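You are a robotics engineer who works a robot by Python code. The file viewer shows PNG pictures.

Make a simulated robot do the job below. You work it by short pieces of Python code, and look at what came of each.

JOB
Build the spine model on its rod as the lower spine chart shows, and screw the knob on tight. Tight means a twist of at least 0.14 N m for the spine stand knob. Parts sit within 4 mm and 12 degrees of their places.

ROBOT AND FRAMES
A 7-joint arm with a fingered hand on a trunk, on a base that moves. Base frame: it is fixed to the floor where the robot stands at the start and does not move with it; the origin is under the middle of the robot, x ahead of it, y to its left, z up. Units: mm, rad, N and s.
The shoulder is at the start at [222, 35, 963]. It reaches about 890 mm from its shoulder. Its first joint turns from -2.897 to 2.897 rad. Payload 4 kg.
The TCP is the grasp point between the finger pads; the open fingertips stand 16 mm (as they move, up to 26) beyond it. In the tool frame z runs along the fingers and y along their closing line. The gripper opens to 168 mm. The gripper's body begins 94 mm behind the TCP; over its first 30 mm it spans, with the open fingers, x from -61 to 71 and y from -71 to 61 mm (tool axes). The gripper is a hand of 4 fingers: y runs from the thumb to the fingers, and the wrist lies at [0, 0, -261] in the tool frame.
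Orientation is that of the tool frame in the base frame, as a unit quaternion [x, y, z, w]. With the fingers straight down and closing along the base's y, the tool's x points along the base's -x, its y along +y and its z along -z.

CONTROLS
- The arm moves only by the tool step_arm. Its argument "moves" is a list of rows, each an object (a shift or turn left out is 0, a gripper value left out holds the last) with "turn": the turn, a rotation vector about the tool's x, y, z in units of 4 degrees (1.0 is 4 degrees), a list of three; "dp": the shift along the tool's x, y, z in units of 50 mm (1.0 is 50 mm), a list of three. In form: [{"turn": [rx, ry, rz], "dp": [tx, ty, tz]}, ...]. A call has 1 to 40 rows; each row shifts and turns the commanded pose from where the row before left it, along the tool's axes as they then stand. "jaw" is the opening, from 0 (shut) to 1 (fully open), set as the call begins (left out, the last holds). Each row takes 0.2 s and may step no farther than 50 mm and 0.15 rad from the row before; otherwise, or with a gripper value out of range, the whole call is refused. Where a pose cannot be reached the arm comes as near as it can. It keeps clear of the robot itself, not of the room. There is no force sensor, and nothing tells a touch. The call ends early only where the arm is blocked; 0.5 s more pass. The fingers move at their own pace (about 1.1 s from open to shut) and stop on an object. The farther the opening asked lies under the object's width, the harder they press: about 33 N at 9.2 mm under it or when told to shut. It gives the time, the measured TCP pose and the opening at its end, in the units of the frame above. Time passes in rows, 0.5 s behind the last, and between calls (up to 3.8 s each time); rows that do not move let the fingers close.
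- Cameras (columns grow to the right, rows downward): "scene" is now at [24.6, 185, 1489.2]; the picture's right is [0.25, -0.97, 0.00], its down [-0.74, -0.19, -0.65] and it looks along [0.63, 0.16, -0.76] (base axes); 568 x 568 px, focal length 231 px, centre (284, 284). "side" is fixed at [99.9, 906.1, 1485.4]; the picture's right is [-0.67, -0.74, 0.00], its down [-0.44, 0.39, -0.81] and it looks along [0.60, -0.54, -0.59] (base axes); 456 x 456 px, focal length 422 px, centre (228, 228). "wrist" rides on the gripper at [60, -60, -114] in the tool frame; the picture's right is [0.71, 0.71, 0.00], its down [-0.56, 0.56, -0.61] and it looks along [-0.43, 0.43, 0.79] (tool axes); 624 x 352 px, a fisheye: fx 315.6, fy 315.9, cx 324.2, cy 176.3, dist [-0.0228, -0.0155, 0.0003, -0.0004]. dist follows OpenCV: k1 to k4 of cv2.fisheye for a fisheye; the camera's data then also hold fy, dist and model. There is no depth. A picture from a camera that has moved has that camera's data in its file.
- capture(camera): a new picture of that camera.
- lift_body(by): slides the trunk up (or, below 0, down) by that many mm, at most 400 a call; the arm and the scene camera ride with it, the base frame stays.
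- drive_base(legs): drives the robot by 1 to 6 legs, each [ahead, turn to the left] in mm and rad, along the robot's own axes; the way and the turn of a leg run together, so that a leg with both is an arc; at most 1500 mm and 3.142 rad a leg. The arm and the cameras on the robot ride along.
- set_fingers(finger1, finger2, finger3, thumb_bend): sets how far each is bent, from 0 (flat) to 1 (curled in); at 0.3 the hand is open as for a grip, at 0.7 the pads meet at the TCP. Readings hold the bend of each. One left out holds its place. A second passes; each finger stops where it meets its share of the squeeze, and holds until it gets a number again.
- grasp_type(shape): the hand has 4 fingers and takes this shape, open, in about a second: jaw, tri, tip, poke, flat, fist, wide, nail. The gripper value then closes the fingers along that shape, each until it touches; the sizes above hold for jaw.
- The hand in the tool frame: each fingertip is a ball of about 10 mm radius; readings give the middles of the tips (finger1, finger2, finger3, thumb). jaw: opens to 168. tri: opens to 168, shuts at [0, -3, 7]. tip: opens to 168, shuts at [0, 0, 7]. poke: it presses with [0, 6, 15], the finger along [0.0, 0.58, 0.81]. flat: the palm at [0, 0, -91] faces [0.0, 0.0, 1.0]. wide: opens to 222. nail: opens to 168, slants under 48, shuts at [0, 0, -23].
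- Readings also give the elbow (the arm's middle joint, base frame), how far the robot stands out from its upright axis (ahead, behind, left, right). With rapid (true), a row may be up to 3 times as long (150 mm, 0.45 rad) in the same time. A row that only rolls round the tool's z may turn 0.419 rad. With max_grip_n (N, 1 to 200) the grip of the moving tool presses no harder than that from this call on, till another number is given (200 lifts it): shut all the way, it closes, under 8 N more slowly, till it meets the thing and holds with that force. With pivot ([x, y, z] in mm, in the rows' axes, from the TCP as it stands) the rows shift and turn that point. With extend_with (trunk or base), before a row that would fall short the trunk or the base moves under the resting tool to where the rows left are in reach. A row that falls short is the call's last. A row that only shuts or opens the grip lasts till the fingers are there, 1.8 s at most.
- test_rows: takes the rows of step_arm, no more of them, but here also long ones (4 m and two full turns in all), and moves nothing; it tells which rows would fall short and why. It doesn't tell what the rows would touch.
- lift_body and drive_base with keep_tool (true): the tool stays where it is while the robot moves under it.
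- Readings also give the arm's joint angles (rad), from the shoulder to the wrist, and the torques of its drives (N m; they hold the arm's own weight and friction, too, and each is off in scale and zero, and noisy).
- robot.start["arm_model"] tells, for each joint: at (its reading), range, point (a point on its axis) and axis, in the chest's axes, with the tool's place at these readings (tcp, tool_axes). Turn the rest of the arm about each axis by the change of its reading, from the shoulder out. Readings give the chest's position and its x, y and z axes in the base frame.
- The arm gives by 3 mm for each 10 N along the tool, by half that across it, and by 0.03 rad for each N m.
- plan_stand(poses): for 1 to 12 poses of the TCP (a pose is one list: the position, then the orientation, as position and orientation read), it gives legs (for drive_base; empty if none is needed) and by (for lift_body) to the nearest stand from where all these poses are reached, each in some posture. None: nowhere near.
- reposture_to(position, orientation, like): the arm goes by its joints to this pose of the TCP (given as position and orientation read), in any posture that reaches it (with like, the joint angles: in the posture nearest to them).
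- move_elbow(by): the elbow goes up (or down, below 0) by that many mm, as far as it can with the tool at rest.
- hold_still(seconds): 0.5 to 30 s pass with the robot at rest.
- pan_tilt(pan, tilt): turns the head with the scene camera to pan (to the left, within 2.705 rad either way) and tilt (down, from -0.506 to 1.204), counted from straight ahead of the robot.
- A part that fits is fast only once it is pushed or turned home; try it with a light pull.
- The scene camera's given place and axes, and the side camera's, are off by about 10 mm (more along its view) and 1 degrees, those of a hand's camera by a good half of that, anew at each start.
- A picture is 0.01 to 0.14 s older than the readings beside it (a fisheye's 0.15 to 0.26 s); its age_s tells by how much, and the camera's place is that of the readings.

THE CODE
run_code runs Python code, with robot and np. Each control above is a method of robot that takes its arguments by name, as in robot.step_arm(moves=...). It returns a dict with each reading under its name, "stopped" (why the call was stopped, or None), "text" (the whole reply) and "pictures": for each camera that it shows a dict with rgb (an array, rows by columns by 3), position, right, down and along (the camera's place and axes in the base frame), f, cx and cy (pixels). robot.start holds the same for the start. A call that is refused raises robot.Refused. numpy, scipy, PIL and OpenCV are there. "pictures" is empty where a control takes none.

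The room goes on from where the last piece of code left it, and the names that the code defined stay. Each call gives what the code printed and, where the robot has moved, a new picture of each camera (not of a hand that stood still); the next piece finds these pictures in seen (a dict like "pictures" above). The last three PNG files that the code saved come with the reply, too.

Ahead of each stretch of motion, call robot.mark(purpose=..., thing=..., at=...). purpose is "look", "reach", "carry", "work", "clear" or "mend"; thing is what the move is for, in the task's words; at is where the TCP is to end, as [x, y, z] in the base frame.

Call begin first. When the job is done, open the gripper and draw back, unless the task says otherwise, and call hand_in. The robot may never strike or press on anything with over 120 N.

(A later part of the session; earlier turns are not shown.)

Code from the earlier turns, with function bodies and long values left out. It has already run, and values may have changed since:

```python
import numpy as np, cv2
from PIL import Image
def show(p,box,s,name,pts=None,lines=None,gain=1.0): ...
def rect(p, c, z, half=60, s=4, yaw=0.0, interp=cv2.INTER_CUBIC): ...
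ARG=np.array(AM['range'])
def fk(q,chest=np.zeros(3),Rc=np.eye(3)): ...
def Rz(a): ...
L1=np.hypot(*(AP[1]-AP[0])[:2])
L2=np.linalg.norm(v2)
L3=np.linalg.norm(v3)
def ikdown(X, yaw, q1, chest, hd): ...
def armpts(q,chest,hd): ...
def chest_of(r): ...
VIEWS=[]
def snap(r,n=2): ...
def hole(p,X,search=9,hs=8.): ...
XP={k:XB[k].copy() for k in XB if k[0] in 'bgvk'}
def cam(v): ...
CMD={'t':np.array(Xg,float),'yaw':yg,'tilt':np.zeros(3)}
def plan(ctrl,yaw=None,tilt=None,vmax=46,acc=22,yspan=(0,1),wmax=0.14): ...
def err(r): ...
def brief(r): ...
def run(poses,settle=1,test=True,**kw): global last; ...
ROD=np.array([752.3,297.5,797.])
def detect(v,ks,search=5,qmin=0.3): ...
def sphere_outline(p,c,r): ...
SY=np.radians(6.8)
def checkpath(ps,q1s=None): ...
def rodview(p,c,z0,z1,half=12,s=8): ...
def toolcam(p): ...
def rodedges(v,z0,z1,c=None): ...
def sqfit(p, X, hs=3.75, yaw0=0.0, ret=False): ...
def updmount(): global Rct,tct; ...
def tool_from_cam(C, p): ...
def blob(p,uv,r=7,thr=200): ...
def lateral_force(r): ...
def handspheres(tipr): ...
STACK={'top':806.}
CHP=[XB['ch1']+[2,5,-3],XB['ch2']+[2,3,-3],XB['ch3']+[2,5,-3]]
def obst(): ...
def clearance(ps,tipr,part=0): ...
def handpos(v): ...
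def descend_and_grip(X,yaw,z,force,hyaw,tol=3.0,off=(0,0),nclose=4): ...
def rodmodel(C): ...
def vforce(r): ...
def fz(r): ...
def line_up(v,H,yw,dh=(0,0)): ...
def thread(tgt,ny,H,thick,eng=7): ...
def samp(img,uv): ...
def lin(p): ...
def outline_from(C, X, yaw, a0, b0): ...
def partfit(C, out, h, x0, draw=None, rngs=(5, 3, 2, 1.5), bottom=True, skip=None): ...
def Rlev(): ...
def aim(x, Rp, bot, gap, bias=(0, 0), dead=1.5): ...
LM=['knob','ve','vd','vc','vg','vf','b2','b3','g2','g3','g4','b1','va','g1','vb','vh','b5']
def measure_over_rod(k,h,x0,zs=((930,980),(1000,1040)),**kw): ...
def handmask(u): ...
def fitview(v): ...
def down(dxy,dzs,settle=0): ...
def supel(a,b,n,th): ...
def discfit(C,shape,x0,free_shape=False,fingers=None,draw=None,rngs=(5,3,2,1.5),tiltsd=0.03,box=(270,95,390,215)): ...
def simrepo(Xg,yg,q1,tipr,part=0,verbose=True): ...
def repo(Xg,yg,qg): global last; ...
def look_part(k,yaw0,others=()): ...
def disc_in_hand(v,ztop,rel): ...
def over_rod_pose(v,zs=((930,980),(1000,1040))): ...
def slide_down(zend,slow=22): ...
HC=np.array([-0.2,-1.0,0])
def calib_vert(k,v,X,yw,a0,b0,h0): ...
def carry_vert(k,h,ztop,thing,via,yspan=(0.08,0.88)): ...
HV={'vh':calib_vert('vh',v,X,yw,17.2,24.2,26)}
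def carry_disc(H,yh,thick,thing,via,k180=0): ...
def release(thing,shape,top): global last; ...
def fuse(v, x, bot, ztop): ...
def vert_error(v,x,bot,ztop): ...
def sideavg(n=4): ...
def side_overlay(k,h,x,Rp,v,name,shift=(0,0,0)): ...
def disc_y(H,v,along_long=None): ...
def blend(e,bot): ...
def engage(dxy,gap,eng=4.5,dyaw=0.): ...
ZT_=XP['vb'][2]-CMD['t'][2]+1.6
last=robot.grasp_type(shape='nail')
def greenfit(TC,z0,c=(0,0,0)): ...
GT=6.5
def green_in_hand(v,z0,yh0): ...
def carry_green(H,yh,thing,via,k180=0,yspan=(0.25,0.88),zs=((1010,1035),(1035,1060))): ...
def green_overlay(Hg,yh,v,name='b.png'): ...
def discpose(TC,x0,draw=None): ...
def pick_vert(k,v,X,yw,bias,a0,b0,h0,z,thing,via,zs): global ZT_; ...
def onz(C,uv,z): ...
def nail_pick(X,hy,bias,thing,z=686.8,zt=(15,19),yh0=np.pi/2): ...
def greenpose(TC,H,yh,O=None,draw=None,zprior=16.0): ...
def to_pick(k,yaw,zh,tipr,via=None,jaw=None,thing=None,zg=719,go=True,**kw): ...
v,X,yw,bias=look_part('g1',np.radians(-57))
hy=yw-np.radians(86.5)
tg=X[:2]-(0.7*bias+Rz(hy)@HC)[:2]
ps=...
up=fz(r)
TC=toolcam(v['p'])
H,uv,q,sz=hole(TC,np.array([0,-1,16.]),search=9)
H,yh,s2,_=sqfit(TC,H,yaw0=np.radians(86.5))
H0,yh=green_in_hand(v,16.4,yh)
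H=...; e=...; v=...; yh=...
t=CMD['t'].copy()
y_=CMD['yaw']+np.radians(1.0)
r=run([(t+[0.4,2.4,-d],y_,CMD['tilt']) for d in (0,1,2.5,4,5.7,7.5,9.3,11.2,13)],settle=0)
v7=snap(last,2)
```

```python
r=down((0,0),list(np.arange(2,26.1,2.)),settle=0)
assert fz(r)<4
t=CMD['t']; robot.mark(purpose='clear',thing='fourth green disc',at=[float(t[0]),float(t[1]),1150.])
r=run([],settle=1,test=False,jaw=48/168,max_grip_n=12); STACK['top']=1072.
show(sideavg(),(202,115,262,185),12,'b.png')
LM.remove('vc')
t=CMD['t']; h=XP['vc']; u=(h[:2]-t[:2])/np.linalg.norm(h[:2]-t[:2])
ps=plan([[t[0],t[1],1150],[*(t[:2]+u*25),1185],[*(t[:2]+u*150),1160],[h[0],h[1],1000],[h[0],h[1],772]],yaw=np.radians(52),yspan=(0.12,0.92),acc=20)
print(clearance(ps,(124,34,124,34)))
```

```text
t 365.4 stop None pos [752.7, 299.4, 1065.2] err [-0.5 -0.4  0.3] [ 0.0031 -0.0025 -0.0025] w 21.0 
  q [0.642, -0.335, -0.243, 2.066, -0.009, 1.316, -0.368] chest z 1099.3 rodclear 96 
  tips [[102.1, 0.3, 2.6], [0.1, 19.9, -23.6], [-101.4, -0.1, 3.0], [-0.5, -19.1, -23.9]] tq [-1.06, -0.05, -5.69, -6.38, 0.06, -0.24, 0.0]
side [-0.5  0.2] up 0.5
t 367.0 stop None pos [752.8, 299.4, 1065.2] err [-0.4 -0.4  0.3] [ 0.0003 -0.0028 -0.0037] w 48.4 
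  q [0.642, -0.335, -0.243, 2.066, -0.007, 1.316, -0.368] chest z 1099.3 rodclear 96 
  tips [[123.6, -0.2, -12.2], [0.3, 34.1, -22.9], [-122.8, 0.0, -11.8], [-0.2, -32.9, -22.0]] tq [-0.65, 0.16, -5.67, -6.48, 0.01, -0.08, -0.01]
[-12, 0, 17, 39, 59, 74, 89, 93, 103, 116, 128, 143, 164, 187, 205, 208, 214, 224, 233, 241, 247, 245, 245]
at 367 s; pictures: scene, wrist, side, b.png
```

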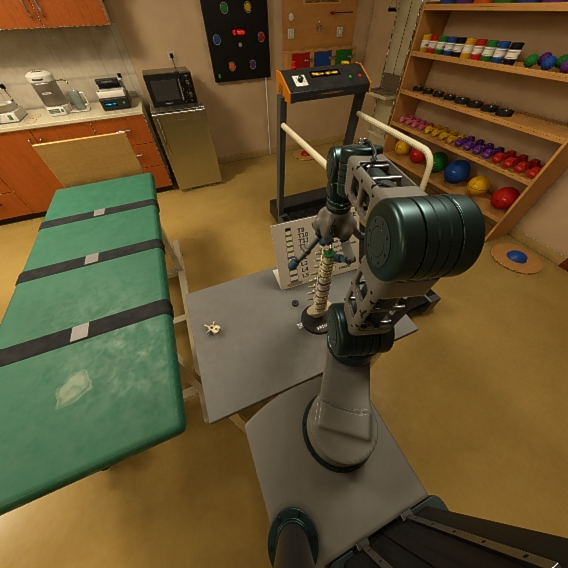

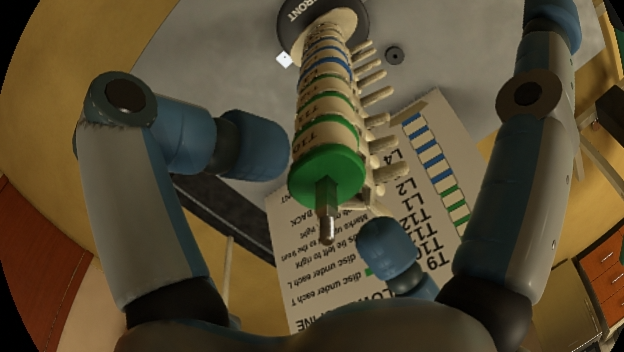

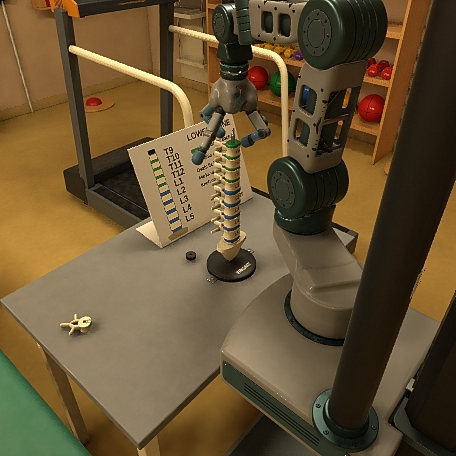

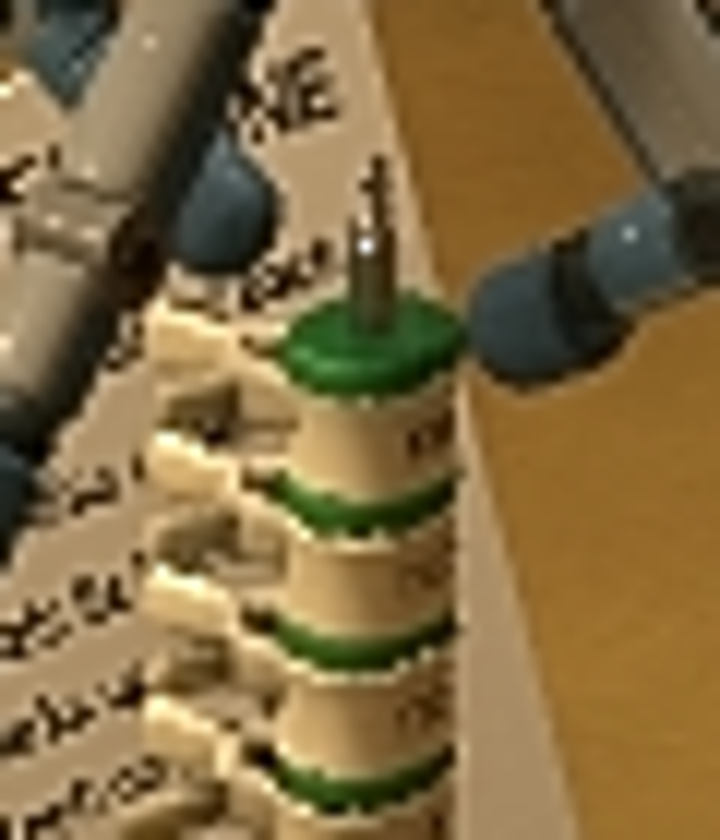

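```python
robot.mark(purpose='reach',thing='vertebra T9',at=[816,708,719])
r=run(ps[:-1]+[(np.array([h[0],h[1],778.]),ps[-1][1],ps[-1][2])],settle=0)
last=robot.grasp_type(shape='tip')
r=run([(np.array([h[0],h[1],z]),CMD['yaw'],CMD['tilt']) for z in (775,772,768,764)],settle=1,jaw=58/168)
v,X,yw,bias=look_part('vc',np.radians(52))
```

```text
t 371.9 stop None pos [817.1, 707.0, 777.6] err [ 0.7 -1.  -0.4] [0.0036 0.0018 0.0009] w 48.0 
  q [0.143, -0.784, 0.817, 1.723, -0.003, 0.6, -1.717] chest z 1100.0 rodclear 188 
  tips [[124.1, 0.3, -13.0], [0.3, 34.1, -22.9], [-124.1, 0.8, -11.4], [-0.2, -32.9, -22.0]] tq [-0.18, -0.3, -15.05, -4.21, 0.12, -0.21, 0.04]
t 374.4 stop None pos [816.0, 708.9, 763.9] err [-0.4  0.9 -0.1] [ 0.0045 -0.     -0.0008] w 69.1 
  q [0.138, -0.777, 0.855, 1.709, -0.003, 0.574, -1.717] chest z 1099.9 rodclear 189 
  tips [[124.1, 0.3, -13.0], [0.2, 47.2, 6.5], [-124.1, 0.8, -11.4], [-0.6, -42.1, 7.5]] tq [-0.48, 0.12, -15.2, -4.16, 0.02, -0.14, -0.01]
vc [0.2 1.3] 0.62 7.8 | 

vc seen at [817.  709.8 716.4] yaw 51.2 [7.36 7.71] [-0.01   0.04  -0.063  0.034] off map 1.9
view fit [ 0.0007  0.0003  0.      0.2511 -0.9631 -0.0835] cost 1.1 n 8
hand-cmd [-0.4 -1.4 -0.7] part [816.8 708.5 716.4]
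at 375 s; pictures: scene, wrist, side, a.png
```

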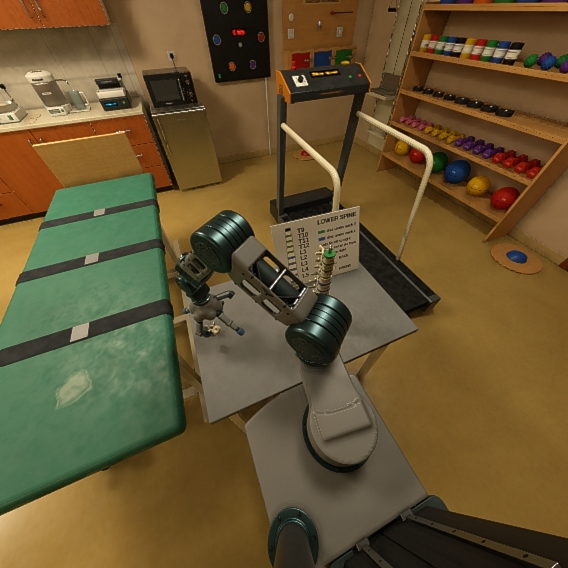

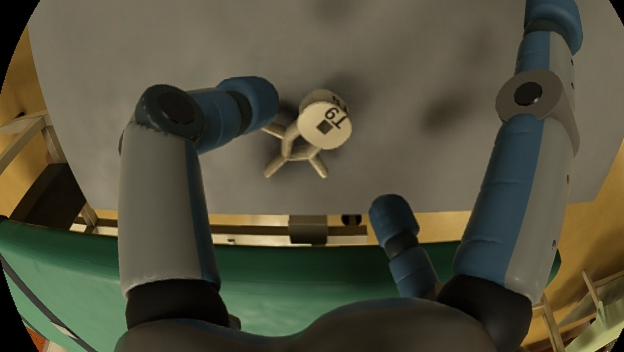

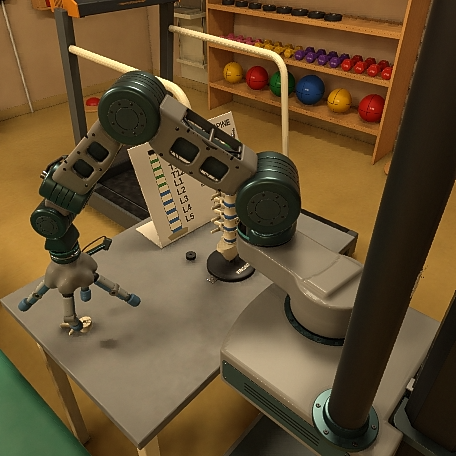

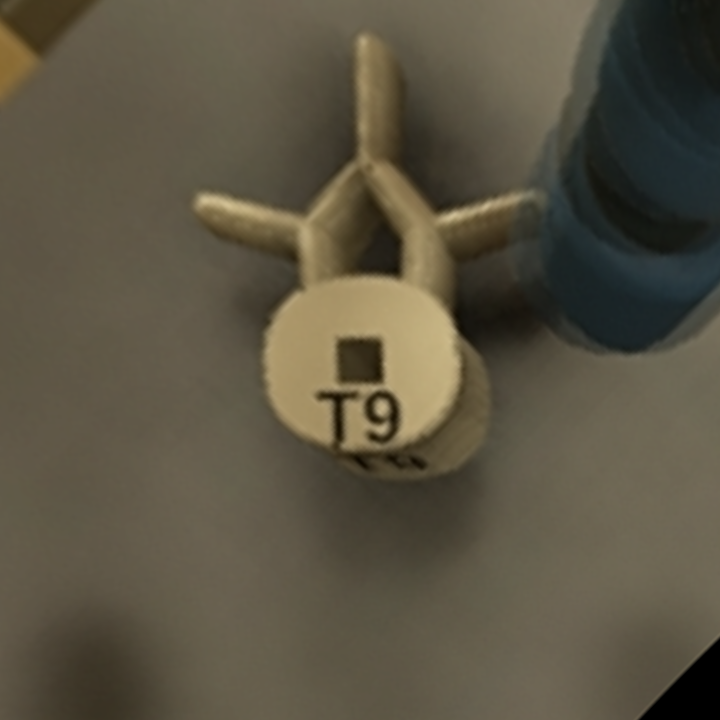

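```python
v,x,Rp,bot,bias,e=pick_vert('vc',v,X,yw,bias,14.4,16.3,19.6,719.0,'vertebra T9',[[805,650,1110],[768,400,1205]],((1076,1081),(1081,1086)))
bf=fuse(v,x,bot,ZT_+0.7); e=vert_error(v,x,bot,ZT_+0.7); c=blend(e,bf)
TC=toolcam(v['p']); Hs,yh,s2,_=sqfit(TC,hole(TC,x[:3])[0],yaw0=0); print('hole yaw',np.degrees(yh),'hand',np.degrees(CMD['yaw']))
Rw,tw=handpos(v); side_overlay('vc',HV['vc'],x,Rp,v,'b.png',shift=Rw@(bf-bot))
```

```text
outline back 14.1 front 15.2 half-width 16.0, med res 0.20
height 16.5 [-0.011 -0.034 -0.044]
t 375.7 stop None pos [818.3, 707.2, 718.8] err [ 1.9 -3.1 -0.2] [0.0036 0.0017 0.0043] w 57.7 
  q [0.12, -0.752, 0.99, 1.658, -0.003, 0.494, -1.716] chest z 1100.0 rodclear 190 
  tips [[124.1, 0.3, -13.0], [0.3, 38.0, 6.9], [-124.1, 0.8, -11.4], [0.4, -38.3, 6.8]] tq [-0.47, -0.19, -15.74, -3.68, 0.1, -0.21, 0.01]
before closing: part [-0.4  0.9] 0.59 7.9
t 377.9 stop None pos [818.2, 707.1, 718.9] err [ 1.8 -3.2 -0.1] [0.0036 0.0017 0.0043] w 28.6 
  q [0.12, -0.754, 0.988, 1.66, -0.003, 0.492, -1.716] chest z 1099.9 rodclear 190 
  tips [[106.6, 0.7, 1.2], [0.1, 24.7, 6.1], [-106.9, -0.6, 0.8], [-0.3, -21.0, 6.4]] tq [-0.63, 0.18, -15.55, -3.99, 0.03, -0.11, -0.01]
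outline back 14.5 front 14.6 half-width 15.7, med res 0.15
top [ 2.23  1.58 -0.55] bottom [  1.8    2.27 -19.38] rot deg [2.1 1.2 3.4] med res 0.25 n 162 bottom res 0.28
depth: y 1.93 vs fingers 0.55, z -0.6 vs grasp -1.0 -> scale -0.0085
20 [244, 248, 248, 242, 235, 225, 215, 209, 206, 203, 180, 160, 141, 121, 107, 86]
t 382.4 stop None pos [751.8, 295.8, 1132.4] err [ 0.3 -1.1  1. ] [0.     0.     0.0021] w 29.6 
  q [0.78, -0.534, -0.208, 1.805, -0.017, 1.546, -1.742] chest z 1100.0 rodclear 163 
  tips [[96.6, -0.3, 3.9], [-0.4, 24.0, 5.7], [-97.7, -0.4, 5.3], [-0.3, -21.0, 6.4]] tq [-1.12, -0.29, -6.51, -6.76, 0.06, -0.09, -0.04]
REJ knob [-2.7  0. ] 0.36 7.9 | 
view fit [ 0.      0.0004  0.0001  0.4192 -0.0064 -0.0046] cost 0.4 n 8
top [ 3.7   2.23 -0.91] bottom [  2.43   2.19 -19.71] rot deg [-0.1  3.8 -0.4] med res 0.25 n 157 bottom res -0.0
hand-cmd [-0.9 -1.7  1. ] mouth-tip [ 1.11 -0.37  5.5 ] part rot [ 0.1  3.9 -3.7]
depth: y 2.21 vs fingers 0.20, z -0.9 vs grasp -0.3 -> scale -0.0166
depth: y 2.21 vs fingers 0.20, z -0.9 vs grasp -0.3 -> scale -0.0166
fused mouth-tip [ 0.11 -1.74  7.78]
open-loop [ 0.08 -0.58] view [ 0.11 -1.74] -> [ 0.09 -1.05]
hole yaw -1.3526855137695037 hand 3.432811017620691
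at 382 s; pictures: scene, wrist, side, a.png, b.png
```

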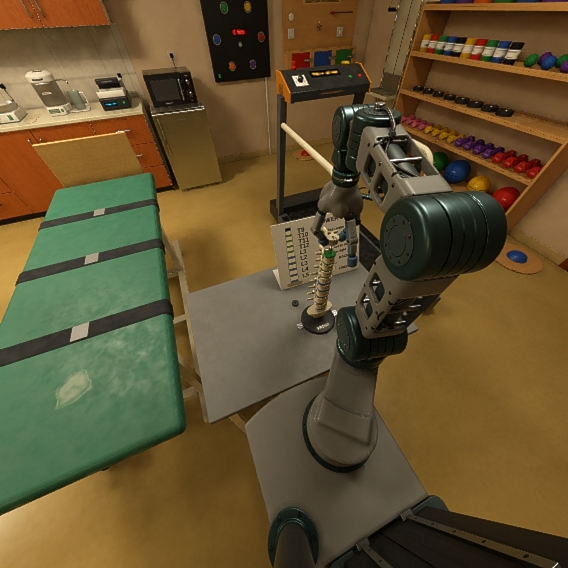

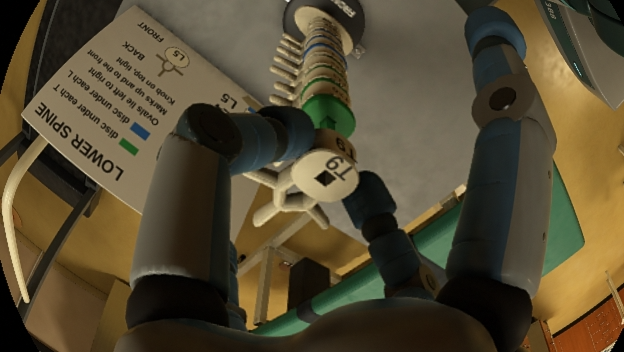

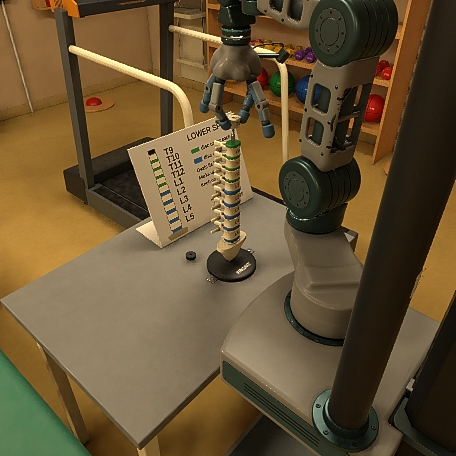

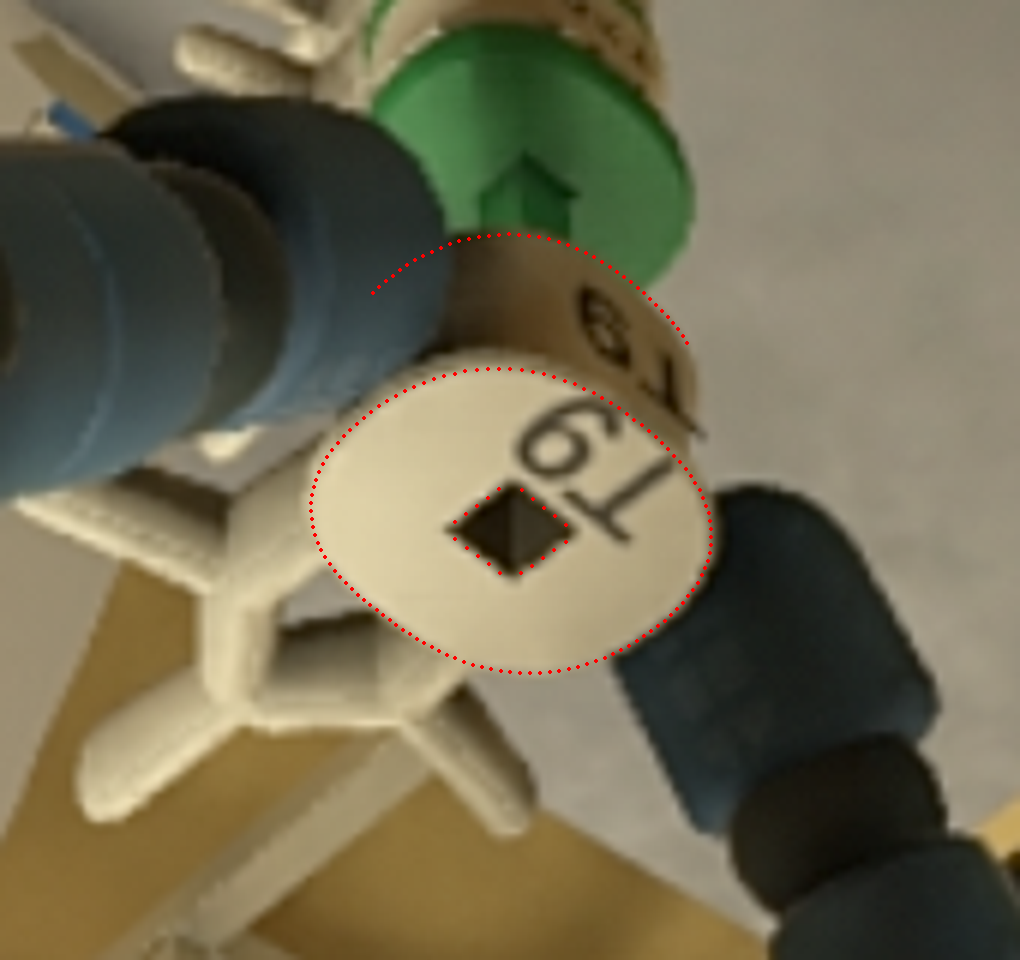

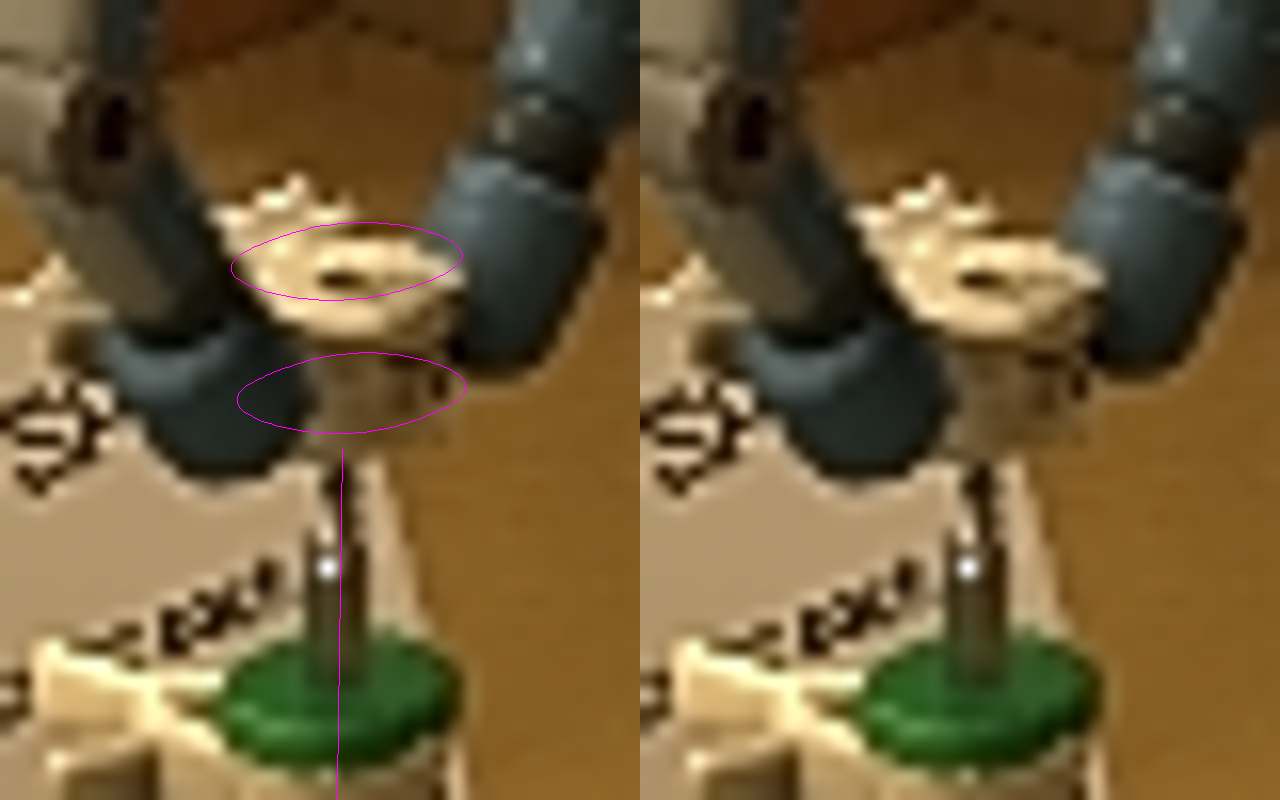

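```python
dy=SY-CMD['yaw']-0.5*(yh+x[5]); t=CMD['t'].copy(); y_=CMD['yaw']+dy; print(np.degrees(dy),t)
r=run([(t+[-0.1,0.95,-d],y_,CMD['tilt']) for d in (0.7,2.5,4.7,7,9,11)],settle=0); print('side',lateral_force(r),'up',fz(r))
if fz(r)<3 and np.hypot(*lateral_force(r))<3.5: r=slide_down(1092.5,26)
show(sideavg(),(202,105,262,175),12,'b.png')
```

```text
4.220290031998577 [ 751.54472235  296.85267919 1131.44493152]
t 383.9 stop None pos [751.8, 295.4, 1120.2] err [ 0.4 -2.4 -0.2] [0.     0.     0.0005] w 29.6 
  q [0.792, -0.557, -0.211, 1.847, -0.01, 1.506, -1.81] chest z 1100.0 rodclear 151 
  tips [[96.6, -0.3, 3.9], [-0.4, 24.0, 5.7], [-97.7, -0.4, 5.3], [-0.3, -21.0, 6.4]] tq [-0.32, -0.09, -6.36, -6.43, 0.08, -0.16, -0.04]
side [-0.1  0.7] up -0.5
t 386.0 stop None pos [751.5, 295.3, 1095.2] err [ 0.1 -2.5  0.2] [0.002  0.0001 0.0005] w 29.9 
  q [0.798, -0.567, -0.209, 1.934, -0.005, 1.417, -1.81] chest z 1100.0 rodclear 126 
  tips [[96.6, -0.3, 3.9], [-0.5, 24.8, 5.8], [-97.7, -0.4, 5.3], [-0.3, -21.0, 6.4]] tq [-0.37, 0.01, -6.21, -6.65, 0.12, -0.45, -0.04]
side [-1.2  1. ] up 0.2
t 386.5 stop None pos [750.8, 296.6, 1093.4] err [-0.4 -1.4  0.9] [ 0.0001 -0.002   0.0005] w 30.1 
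  q [0.798, -0.569, -0.209, 1.939, -0.005, 1.41, -1.81] chest z 1100.1 rodclear 124 
  tips [[96.6, -0.3, 3.9], [0.1, 23.9, 6.5], [-97.7, -0.4, 5.3], [-0.3, -21.0, 6.4]] tq [-0.3, 0.01, -5.68, -5.54, -0.02, -0.3, 0.0]
side [-0.7  0.2] up 2.2
at 387 s; pictures: scene, wrist, side, b.png
```

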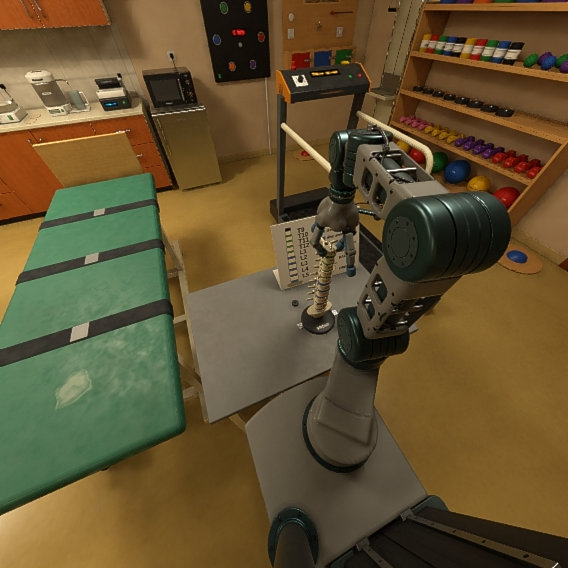

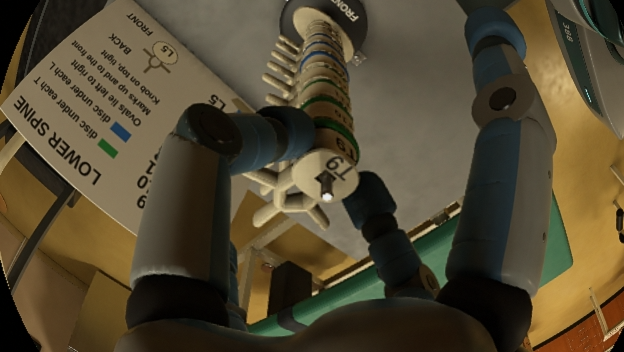

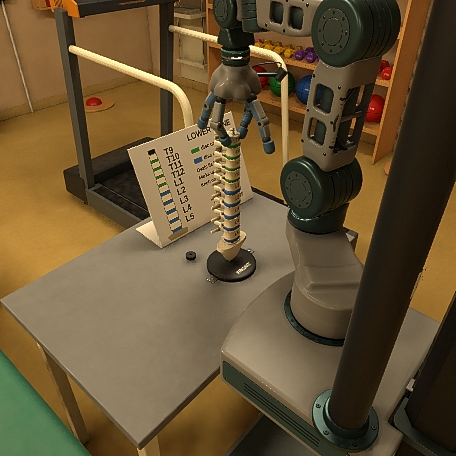

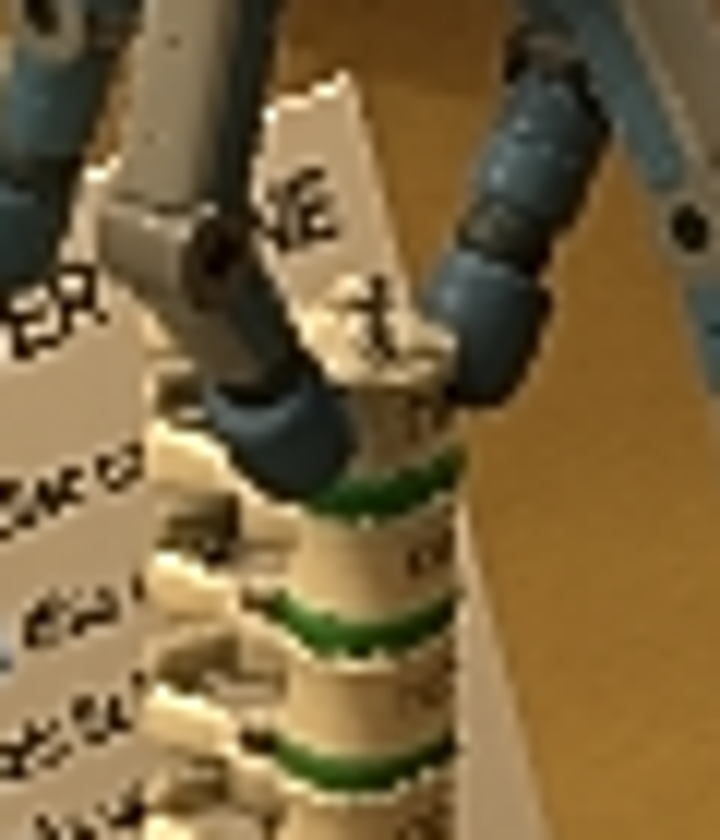

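```python
print(L1,L2,L3)
S=sideavg(); ch,hd=chest_of(last); pts,axs,tcp,Rt=fk(last['joint angles'],ch,Rz(hd)); print(np.round(pts),np.round(axs,2))
show(S,(190,0,330,150),7,'a.png',gain=1.5)
sc=robot.capture(camera='scene')['pictures']['scene']; show(sc,(300,110,440,280),6,'b.png',gain=1.5)
```

```text
165.95436119608306 264.70749894931197 288.6782464959907
[[ 354.  430.  940.]
 [ 483.  325. 1020.]
 [ 483.  325. 1100.]
 [ 464.  327. 1364.]
 [ 677.  304. 1366.]
 [ 751.  296. 1354.]
 [ 751.  296. 1284.]] [[-0.    0.   -1.  ]
 [-0.    0.   -1.  ]
 [ 0.11  0.99  0.  ]
 [ 0.11  0.99  0.  ]
 [-0.16  0.02 -0.99]
 [ 0.11  0.99  0.  ]
 [ 0.    0.   -1.  ]]
at 387 s; pictures: a.png, b.png
```

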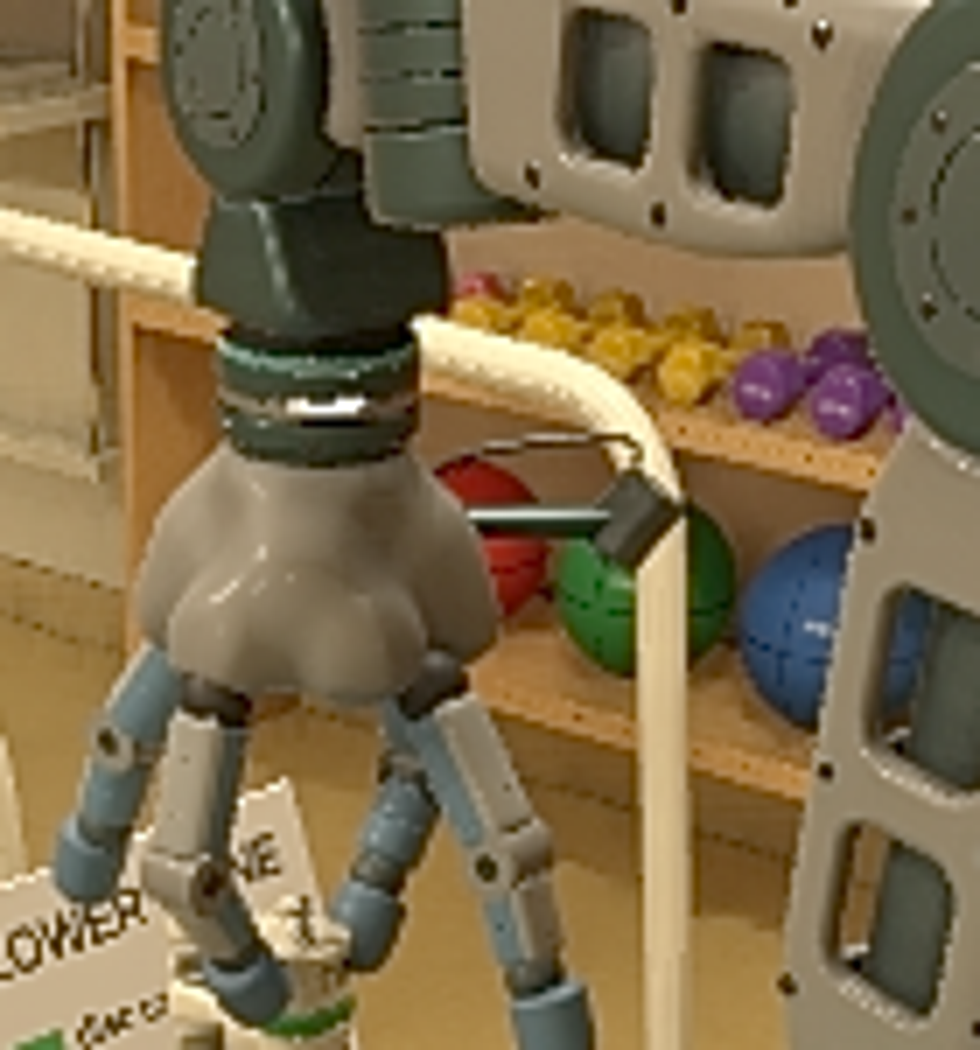

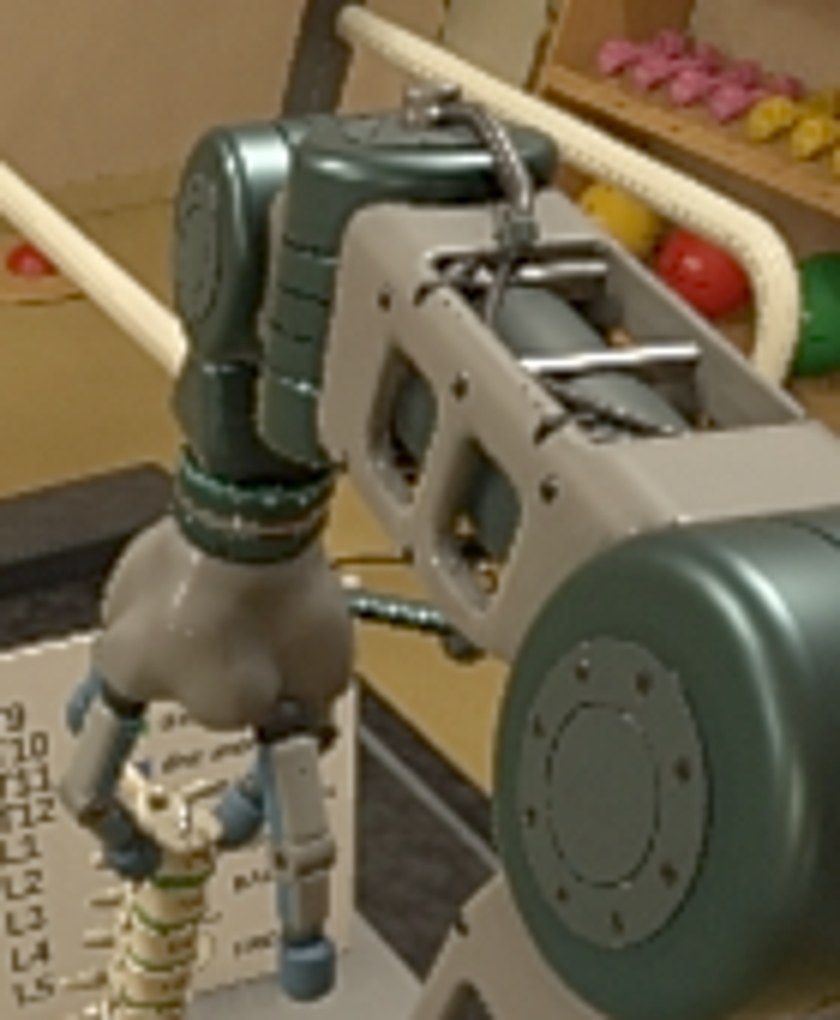

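```python
print(ARG.round(2))
STACK['top']=1094.
def obst():
    Pn=[(*ROD[:2],z,4) for z in (1096,1103)]; Rs=Rz(SY)
    for y in (-32,0,32): Pn.append((*(ROD+Rs@[0,y,0])[:2],778,24))
    for z in np.arange(815,STACK['top']-5,8):
        tl=(((27,44,0),5),((27,-44,0),5),((24,25,0),7),((24,-25,0),7),((24,35,0),6),((24,-35,0),6)) if z<975 else (((27,27,0),5),((27,-27,0),5),((22,14,0),7),((22,-14,0),7))
        for o,rr in (((0,0,0),25 if z<975 else 20),((53,0,0),4),((42,0,0),6))+tl: Pn.append((*(ROD+Rs@np.array(o))[:2],z,rr))
    for a in np.linspace(0,1,28):
        for b in np.linspace(0,1,20): Pn.append((*(CHP[0]+a*(CHP[1]-CHP[0])+b*(CHP[2]-CHP[0])),4))
    return np.array(Pn)
def armclear(q,ch,hd):
    A=armpts(q,ch,hd); Ob=obst(); D=np.linalg.norm(A[:,None,:3]-Ob[None,:,:3],axis=2)-A[:,3:]-Ob[None,:,3]; i,j=np.unravel_index(D.argmin(),D.shape); return int(D.min()),int(i),Ob[j,:3].round().tolist()
K=XP['knob']
for q1 in (-0.3,-0.6,-0.8,-1.0,-1.2):
    q=ikdown([K[0],K[1],719],np.radians(80),q1,ch,hd); print(q1,None if q is None else (q.round(2),armclear(q,ch,hd)))
sv=dict(CMD)
for yg in (60,70,80,90,100,-100,-110,-90):
    CMD.update(t=np.array([K[0],K[1],760.]),yaw=np.radians(yg))
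    print(yg,clearance([(np.array([K[0],K[1],z]),np.radians(yg),np.zeros(3)) for z in (1000,850,800,760,740,719)],(34,)*4))
CMD.update(sv)
```

```text
[[-2.86  2.86]
 [-2.36  2.36]
 [-1.47  2.06]
 [ 0.03  2.57]
 [-1.47  1.47]
 [-2.01  2.01]
 [-3.    3.  ]]
-0.3 (array([-0.3 ,  0.78,  0.91,  1.85,  0.  ,  0.38,  2.96]), (9, 13, [775.0, 328.0, 1087.0]))
-0.6 (array([-0.6 ,  1.15,  0.99,  1.64,  0.  ,  0.51,  2.89]), (13, 13, [775.0, 328.0, 1079.0]))
-0.8 (array([-0.8 ,  1.38,  1.07,  1.46,  0.  ,  0.61,  2.87]), (14, 14, [775.0, 328.0, 1039.0]))
-1.0 (array([-1.  ,  1.58,  1.17,  1.23,  0.  ,  0.74,  2.86]), (14, 14, [775.0, 328.0, 1039.0]))
-1.2 (array([-1.2 ,  1.78,  1.31,  0.94,  0.  ,  0.89,  2.87]), (14, 14, [775.0, 328.0, 1031.0]))
60 [0, 0, 0, 1, 12, 12]
70 [8, 8, 8, 9, 15, 15]
80 [18, 18, 18, 19, 19, 19]
90 [8, 8, 8, 9, 16, 16]
100 [0, 0, 0, 1, 10, 14]
-100 [18, 18, 18, 19, 19, 19]
-110 [8, 8, 8, 9, 15, 15]
-90 [8, 8, 8, 9, 16, 16]
at 387 s; pictures: none, as the robot has not moved
```

```python
def simrepo2(X0,y0,q10,Xg,yg,q1,tipr):
    ch,hd=chest_of(last); qg=ikdown(Xg,yg,q1,ch,hd); q0=ikdown(X0,y0,q10,ch,hd); Ob=obst(); Hs=handspheres(tipr); out=[]
    for a in np.linspace(0,1,13):
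        q=q0+(qg-q0)*a; _,_,tcp,Rt=fk(q,ch,Rz(hd)); W=Hs[:,:3]@Rt.T+tcp
        out.append((*tcp.round().astype(int).tolist(),int((np.linalg.norm(W[:,None]-Ob[None,:,:3],axis=2)-Hs[:,3:]-Ob[None,:,3]).min()),armclear(q,ch,hd)[0]))
    print(q0.round(2),qg.round(2),out); return qg
for Xg in ([868,400,1120],[866,395,1080],[860,420,1040]):
    qg=simrepo2([751,297,1165],CMD['yaw'],0.78,Xg,np.radians(-100),-0.8,(94,)*4)
```

```text
[ 0.78 -0.55 -0.19  1.67  0.    1.66 -1.81] [-0.8   1.29  0.53  0.9   0.    1.7  -0.19] [(751, 297, 1165, 66, 173), (778, 307, 1167, 68, 163), (803, 318, 1167, 61, 158), (824, 330, 1167, 64, 158), (842, 341, 1165, 58, 162), (857, 353, 1163, 54, 171), (869, 364, 1159, 48, 183), (877, 374, 1155, 46, 199), (882, 383, 1150, 45, 217), (883, 390, 1144, 47, 224), (881, 395, 1137, 54, 219), (876, 399, 1129, 62, 212), (868, 400, 1120, 38, 202)]
[ 0.78 -0.55 -0.19  1.67  0.    1.66 -1.81] [-0.8   1.3   0.5   1.11  0.    1.54 -0.2 ] [(751, 297, 1165, 66, 173), (778, 307, 1163, 66, 163), (802, 318, 1160, 55, 158), (824, 329, 1155, 54, 158), (842, 340, 1150, 44, 162), (857, 351, 1144, 37, 171), (868, 362, 1138, 27, 183), (876, 371, 1130, 22, 199), (880, 380, 1122, 19, 200), (882, 386, 1112, 24, 194), (879, 391, 1102, 36, 187), (874, 394, 1092, 51, 177), (866, 395, 1080, 29, 165)]
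[ 0.78 -0.55 -0.19  1.67  0.    1.66 -1.81] [-0.8   1.25  0.43  1.35  0.    1.37 -0.15] [(751, 297, 1165, 66, 173), (778, 308, 1159, 63, 163), (801, 320, 1151, 50, 158), (822, 333, 1143, 42, 158), (840, 346, 1135, 27, 162), (854, 359, 1125, 19, 171), (864, 371, 1115, 4, 183), (872, 383, 1104, 5, 183), (876, 394, 1093, 13, 178), (876, 403, 1081, 33, 172), (874, 411, 1068, 54, 164), (868, 416, 1054, 48, 153), (860, 420, 1040, 29, 140)]
at 387 s; pictures: none, as the robot has not moved
```

```python
release('vertebra T9','jaw',1094.)
t=CMD['t']; r=run(plan([[t[0],t[1],1165]],acc=22),settle=0)
robot.mark(purpose='reach',thing='spine stand knob',at=[851,366,719.5])
Xg=[868,400,1120]; qg,out=simrepo(Xg,np.radians(-100),-0.8,(94,)*4)
assert min(o[3] for o in out)>25
r=repo(Xg,np.radians(-100),qg); print(armclear(np.array(r['joint angles']),*chest_of(r)))
ps=plan([[866,396,1000],[862,388,860],[857,376,790]],acc=16,vmax=42); print(clearance(ps[:3],(94,)*4),clearance(ps,(34,)*4))
assert abs(r['joint angles'][0]+0.8)<0.25
r=run(ps,settle=1,jaw=50/168); print(armclear(np.array(r['joint angles']),*chest_of(r)))
```

```text
t 388.5 stop None pos [751.6, 295.8, 1164.7] err [ 0.4 -2.2 -0.3] [-0.0019 -0.0021  0.0005] w 167.8 
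  q [0.775, -0.536, -0.195, 1.677, 0.007, 1.658, -1.833] chest z 1100.0 rodclear 193 
  tips [[92.2, 0.1, 6.9], [0.3, 93.5, 6.9], [-93.8, 0.8, 6.9], [0.0, -93.9, 7.7]] tq [-0.98, 0.68, -5.97, -6.42, -0.06, -0.05, 0.03]
[-0.8   1.29  0.53  0.91  0.    1.7  -0.19] [(751, 296, 1165, 66, 192), (778, 306, 1166, 68, 183), (802, 317, 1167, 60, 178), (824, 329, 1166, 64, 178), (842, 341, 1165, 58, 182), (857, 352, 1162, 54, 191), (868, 363, 1159, 48, 203), (877, 373, 1155, 46, 214), (881, 382, 1150, 44, 226), (883, 389, 1144, 46, 225), (881, 395, 1137, 54, 220), (876, 399, 1129, 62, 213), (868, 400, 1120, 38, 203)]
t 391.8 stop None pos [867.8, 400.0, 1119.3] err [-0.2  0.  -0.7] [ 0.0013 -0.0015  0.0004] w 167.8 
  q [-0.759, 1.248, 0.487, 0.979, 0.005, 1.674, -0.201] chest z 1099.9 rodclear 202 
  tips [[92.2, 0.1, 6.9], [0.3, 93.5, 6.9], [-93.8, 0.8, 6.9], [0.0, -93.9, 7.7]] tq [-0.55, -0.29, -14.14, -6.11, 0.0, -0.12, -0.01]
(201, 19, [804.0, 304.0, 1087.0])
[34, 31, 30] [64, 51, 43, 41, 39, 37, 35, 32, 29, 27, 26]
t 394.4 stop None pos [857.1, 374.1, 789.3] err [ 0.1 -1.9 -0.7] [ 0.0013 -0.0015  0.0004] w 50.9 
  q [-0.897, 1.457, 0.929, 1.433, 0.0, 0.78, -0.271] chest z 1099.9 rodclear 61 
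  tips [[35.6, -0.1, 6.5], [0.0, 34.8, 6.9], [-35.1, 0.2, 6.9], [0.0, -34.2, 6.2]] tq [-1.22, 0.61, -16.57, -4.92, -0.03, -0.13, -0.01]
(25, 14, [775.0, 328.0, 1087.0])
at 394 s; pictures: scene, wrist, side
```

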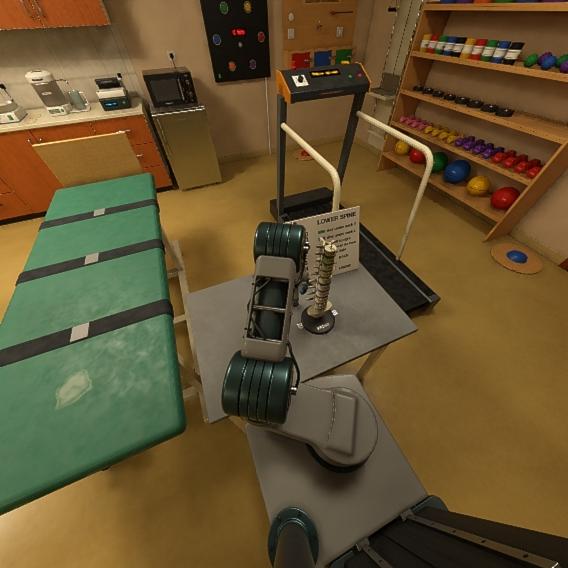

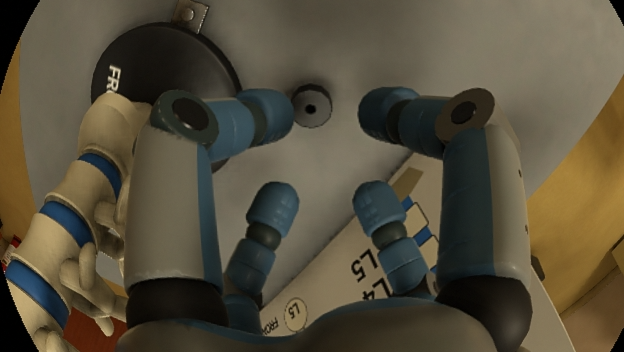

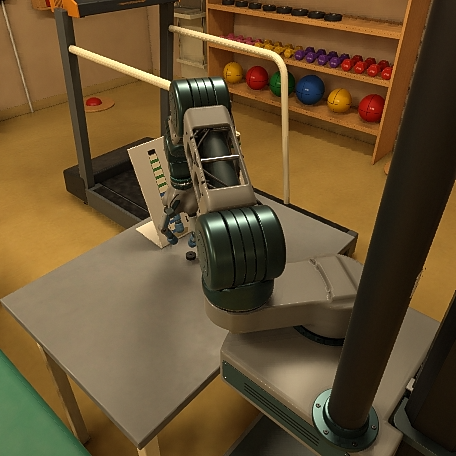

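```python
sc=robot.capture(camera='scene')['pictures']['scene']; show(sc,(245,210,355,340),8,'b.png',gain=1.6)
v=snap(last,3); Xk,uv,q,sz=hole(cam(v),XP['knob'],search=7); print(Xk.round(1),q,sz); bias=handpos(v)[1]-CMD['t']; print(bias.round(1))
im=rect(cam(v),Xk,Xk[2],25,14,0); Image.fromarray((255*(im/255.)**0.6).astype(np.uint8)).save('a.png')
```

```text
[850.8 364.3 713.4] 0.8087948517131766 6.4459775729904045
[-0.1 -2.3  0.4]
at 394 s; pictures: b.png, a.png
```

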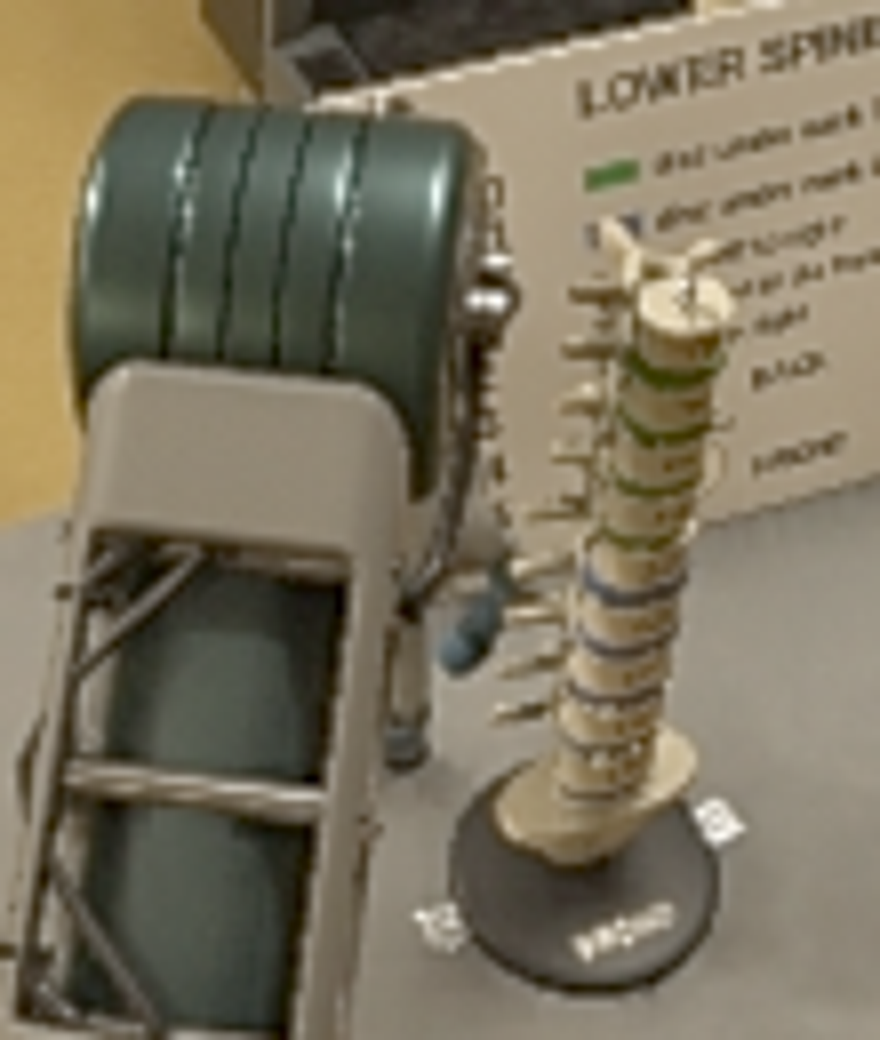

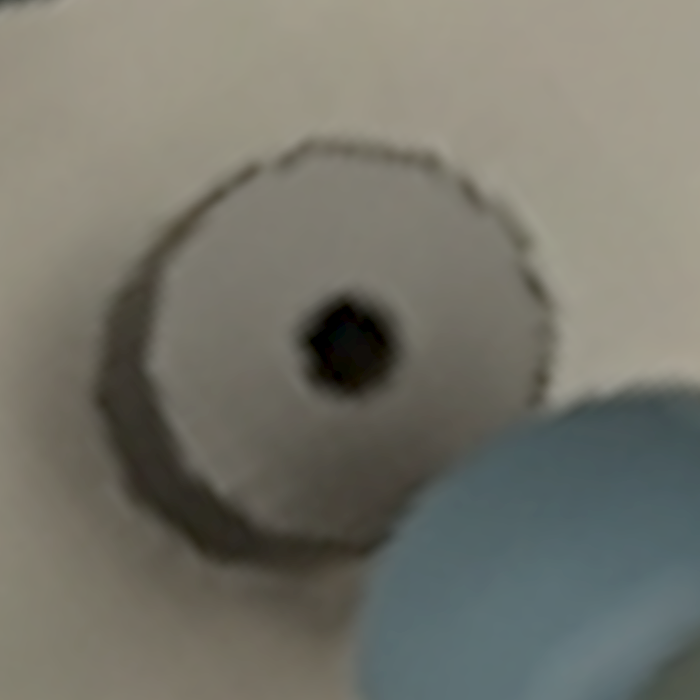

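```python
hy=np.radians(-99); tg=Xk[:2]-(0.7*bias+Rz(hy)@HC*0.5)[:2]; print(tg)
ps=plan([[tg[0]+1,tg[1]+1.5,752],[tg[0],tg[1],735],[tg[0],tg[1],719.0]],yaw=hy,vmax=20,acc=10); print(clearance(ps,(34,)*4))
r=run(ps,settle=1); print('up',fz(r),'side',lateral_force(r),armclear(np.array(r['joint angles']),*chest_of(r)))
v=snap(r,2); TC=toolcam(v['p']); Hk,uv,q,sz=hole(TC,np.array([0,0,-3.7]),search=8); print(Hk.round(2),q,sz)
if q<0.4 or np.hypot(*Hk[:2])>3 or fz(r)>6: raise RuntimeError('not as expected; not closing')
r=run([],settle=3,test=False,jaw=0,max_grip_n=12); v=snap(r,2); Hk,uv,q,sz=hole(toolcam(v['p']),np.array([0,0,-3.7]),search=8); print(Hk.round(2),q,sz)
robot.mark(purpose='carry',thing='spine stand knob',at=[752,298,1125])
t=CMD['t']; r=run(plan([[t[0],t[1],735],[t[0]+6,t[1]+10,770]],vmax=20,acc=10),settle=0)
v=snap(r,2); Hk,uv,q,sz=hole(toolcam(v['p']),np.array([0,0,-3.7]),search=8); print(Hk.round(2),q,sz); show(v['p'],(275,105,385,225),8,'a.png',gain=1.8)
```

```text
[851.26817009 365.74515131]
[26, 26, 23, 21, 21, 20]
t 396.2 stop None pos [850.6, 365.1, 718.1] err [-0.7 -0.6 -0.9] [0.0015 0.0013 0.0014] w 50.9 
  q [-0.843, 1.424, 1.094, 1.41, 0.0, 0.639, -0.309] chest z 1099.9 rodclear 53 
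  tips [[35.6, -0.1, 6.5], [0.0, 34.8, 6.9], [-35.1, 0.2, 6.9], [0.0, -34.2, 6.2]] tq [-0.79, 0.01, -16.43, -4.77, 0.01, -0.12, 0.03]
up 1.1 side [-0.1  0. ] (14, 14, [775.0, 328.0, 1039.0])
[-1.84 -0.01 -3.7 ] 0.6836687366489205 6.164559992815864
t 398.0 stop None pos [850.7, 365.1, 718.2] err [-0.6 -0.6 -0.8] [0.0015 0.0013 0.0014] w 25.3 
  q [-0.843, 1.424, 1.094, 1.41, 0.0, 0.639, -0.309] chest z 1099.9 rodclear 53 
  tips [[21.9, -0.5, 5.8], [0.1, 21.2, 6.4], [-20.3, -0.3, 5.0], [0.8, -20.8, 6.0]] tq [-0.62, 0.19, -16.68, -4.61, 0.0, -0.08, -0.01]
[-1.19  0.48 -3.7 ] 0.6451633906518213 6.038334976207799
t 399.5 stop None pos [857.5, 375.6, 768.6] err [ 0.2 -0.1 -1.4] [0.0015 0.0013 0.0014] w 25.3 
  q [-0.874, 1.433, 0.962, 1.442, 0.0, 0.74, -0.286] chest z 1096.4 rodclear 63 
  tips [[21.9, -0.5, 5.8], [0.1, 21.2, 6.4], [-20.3, -0.3, 5.0], [0.8, -20.8, 6.0]] tq [-0.37, -0.17, -16.16, -5.28, -0.08, 0.02, -0.05]
[-1.23  0.43 -3.7 ] 0.670056848159394 6.173030269680194
at 400 s; pictures: scene, wrist, side, a.png
```

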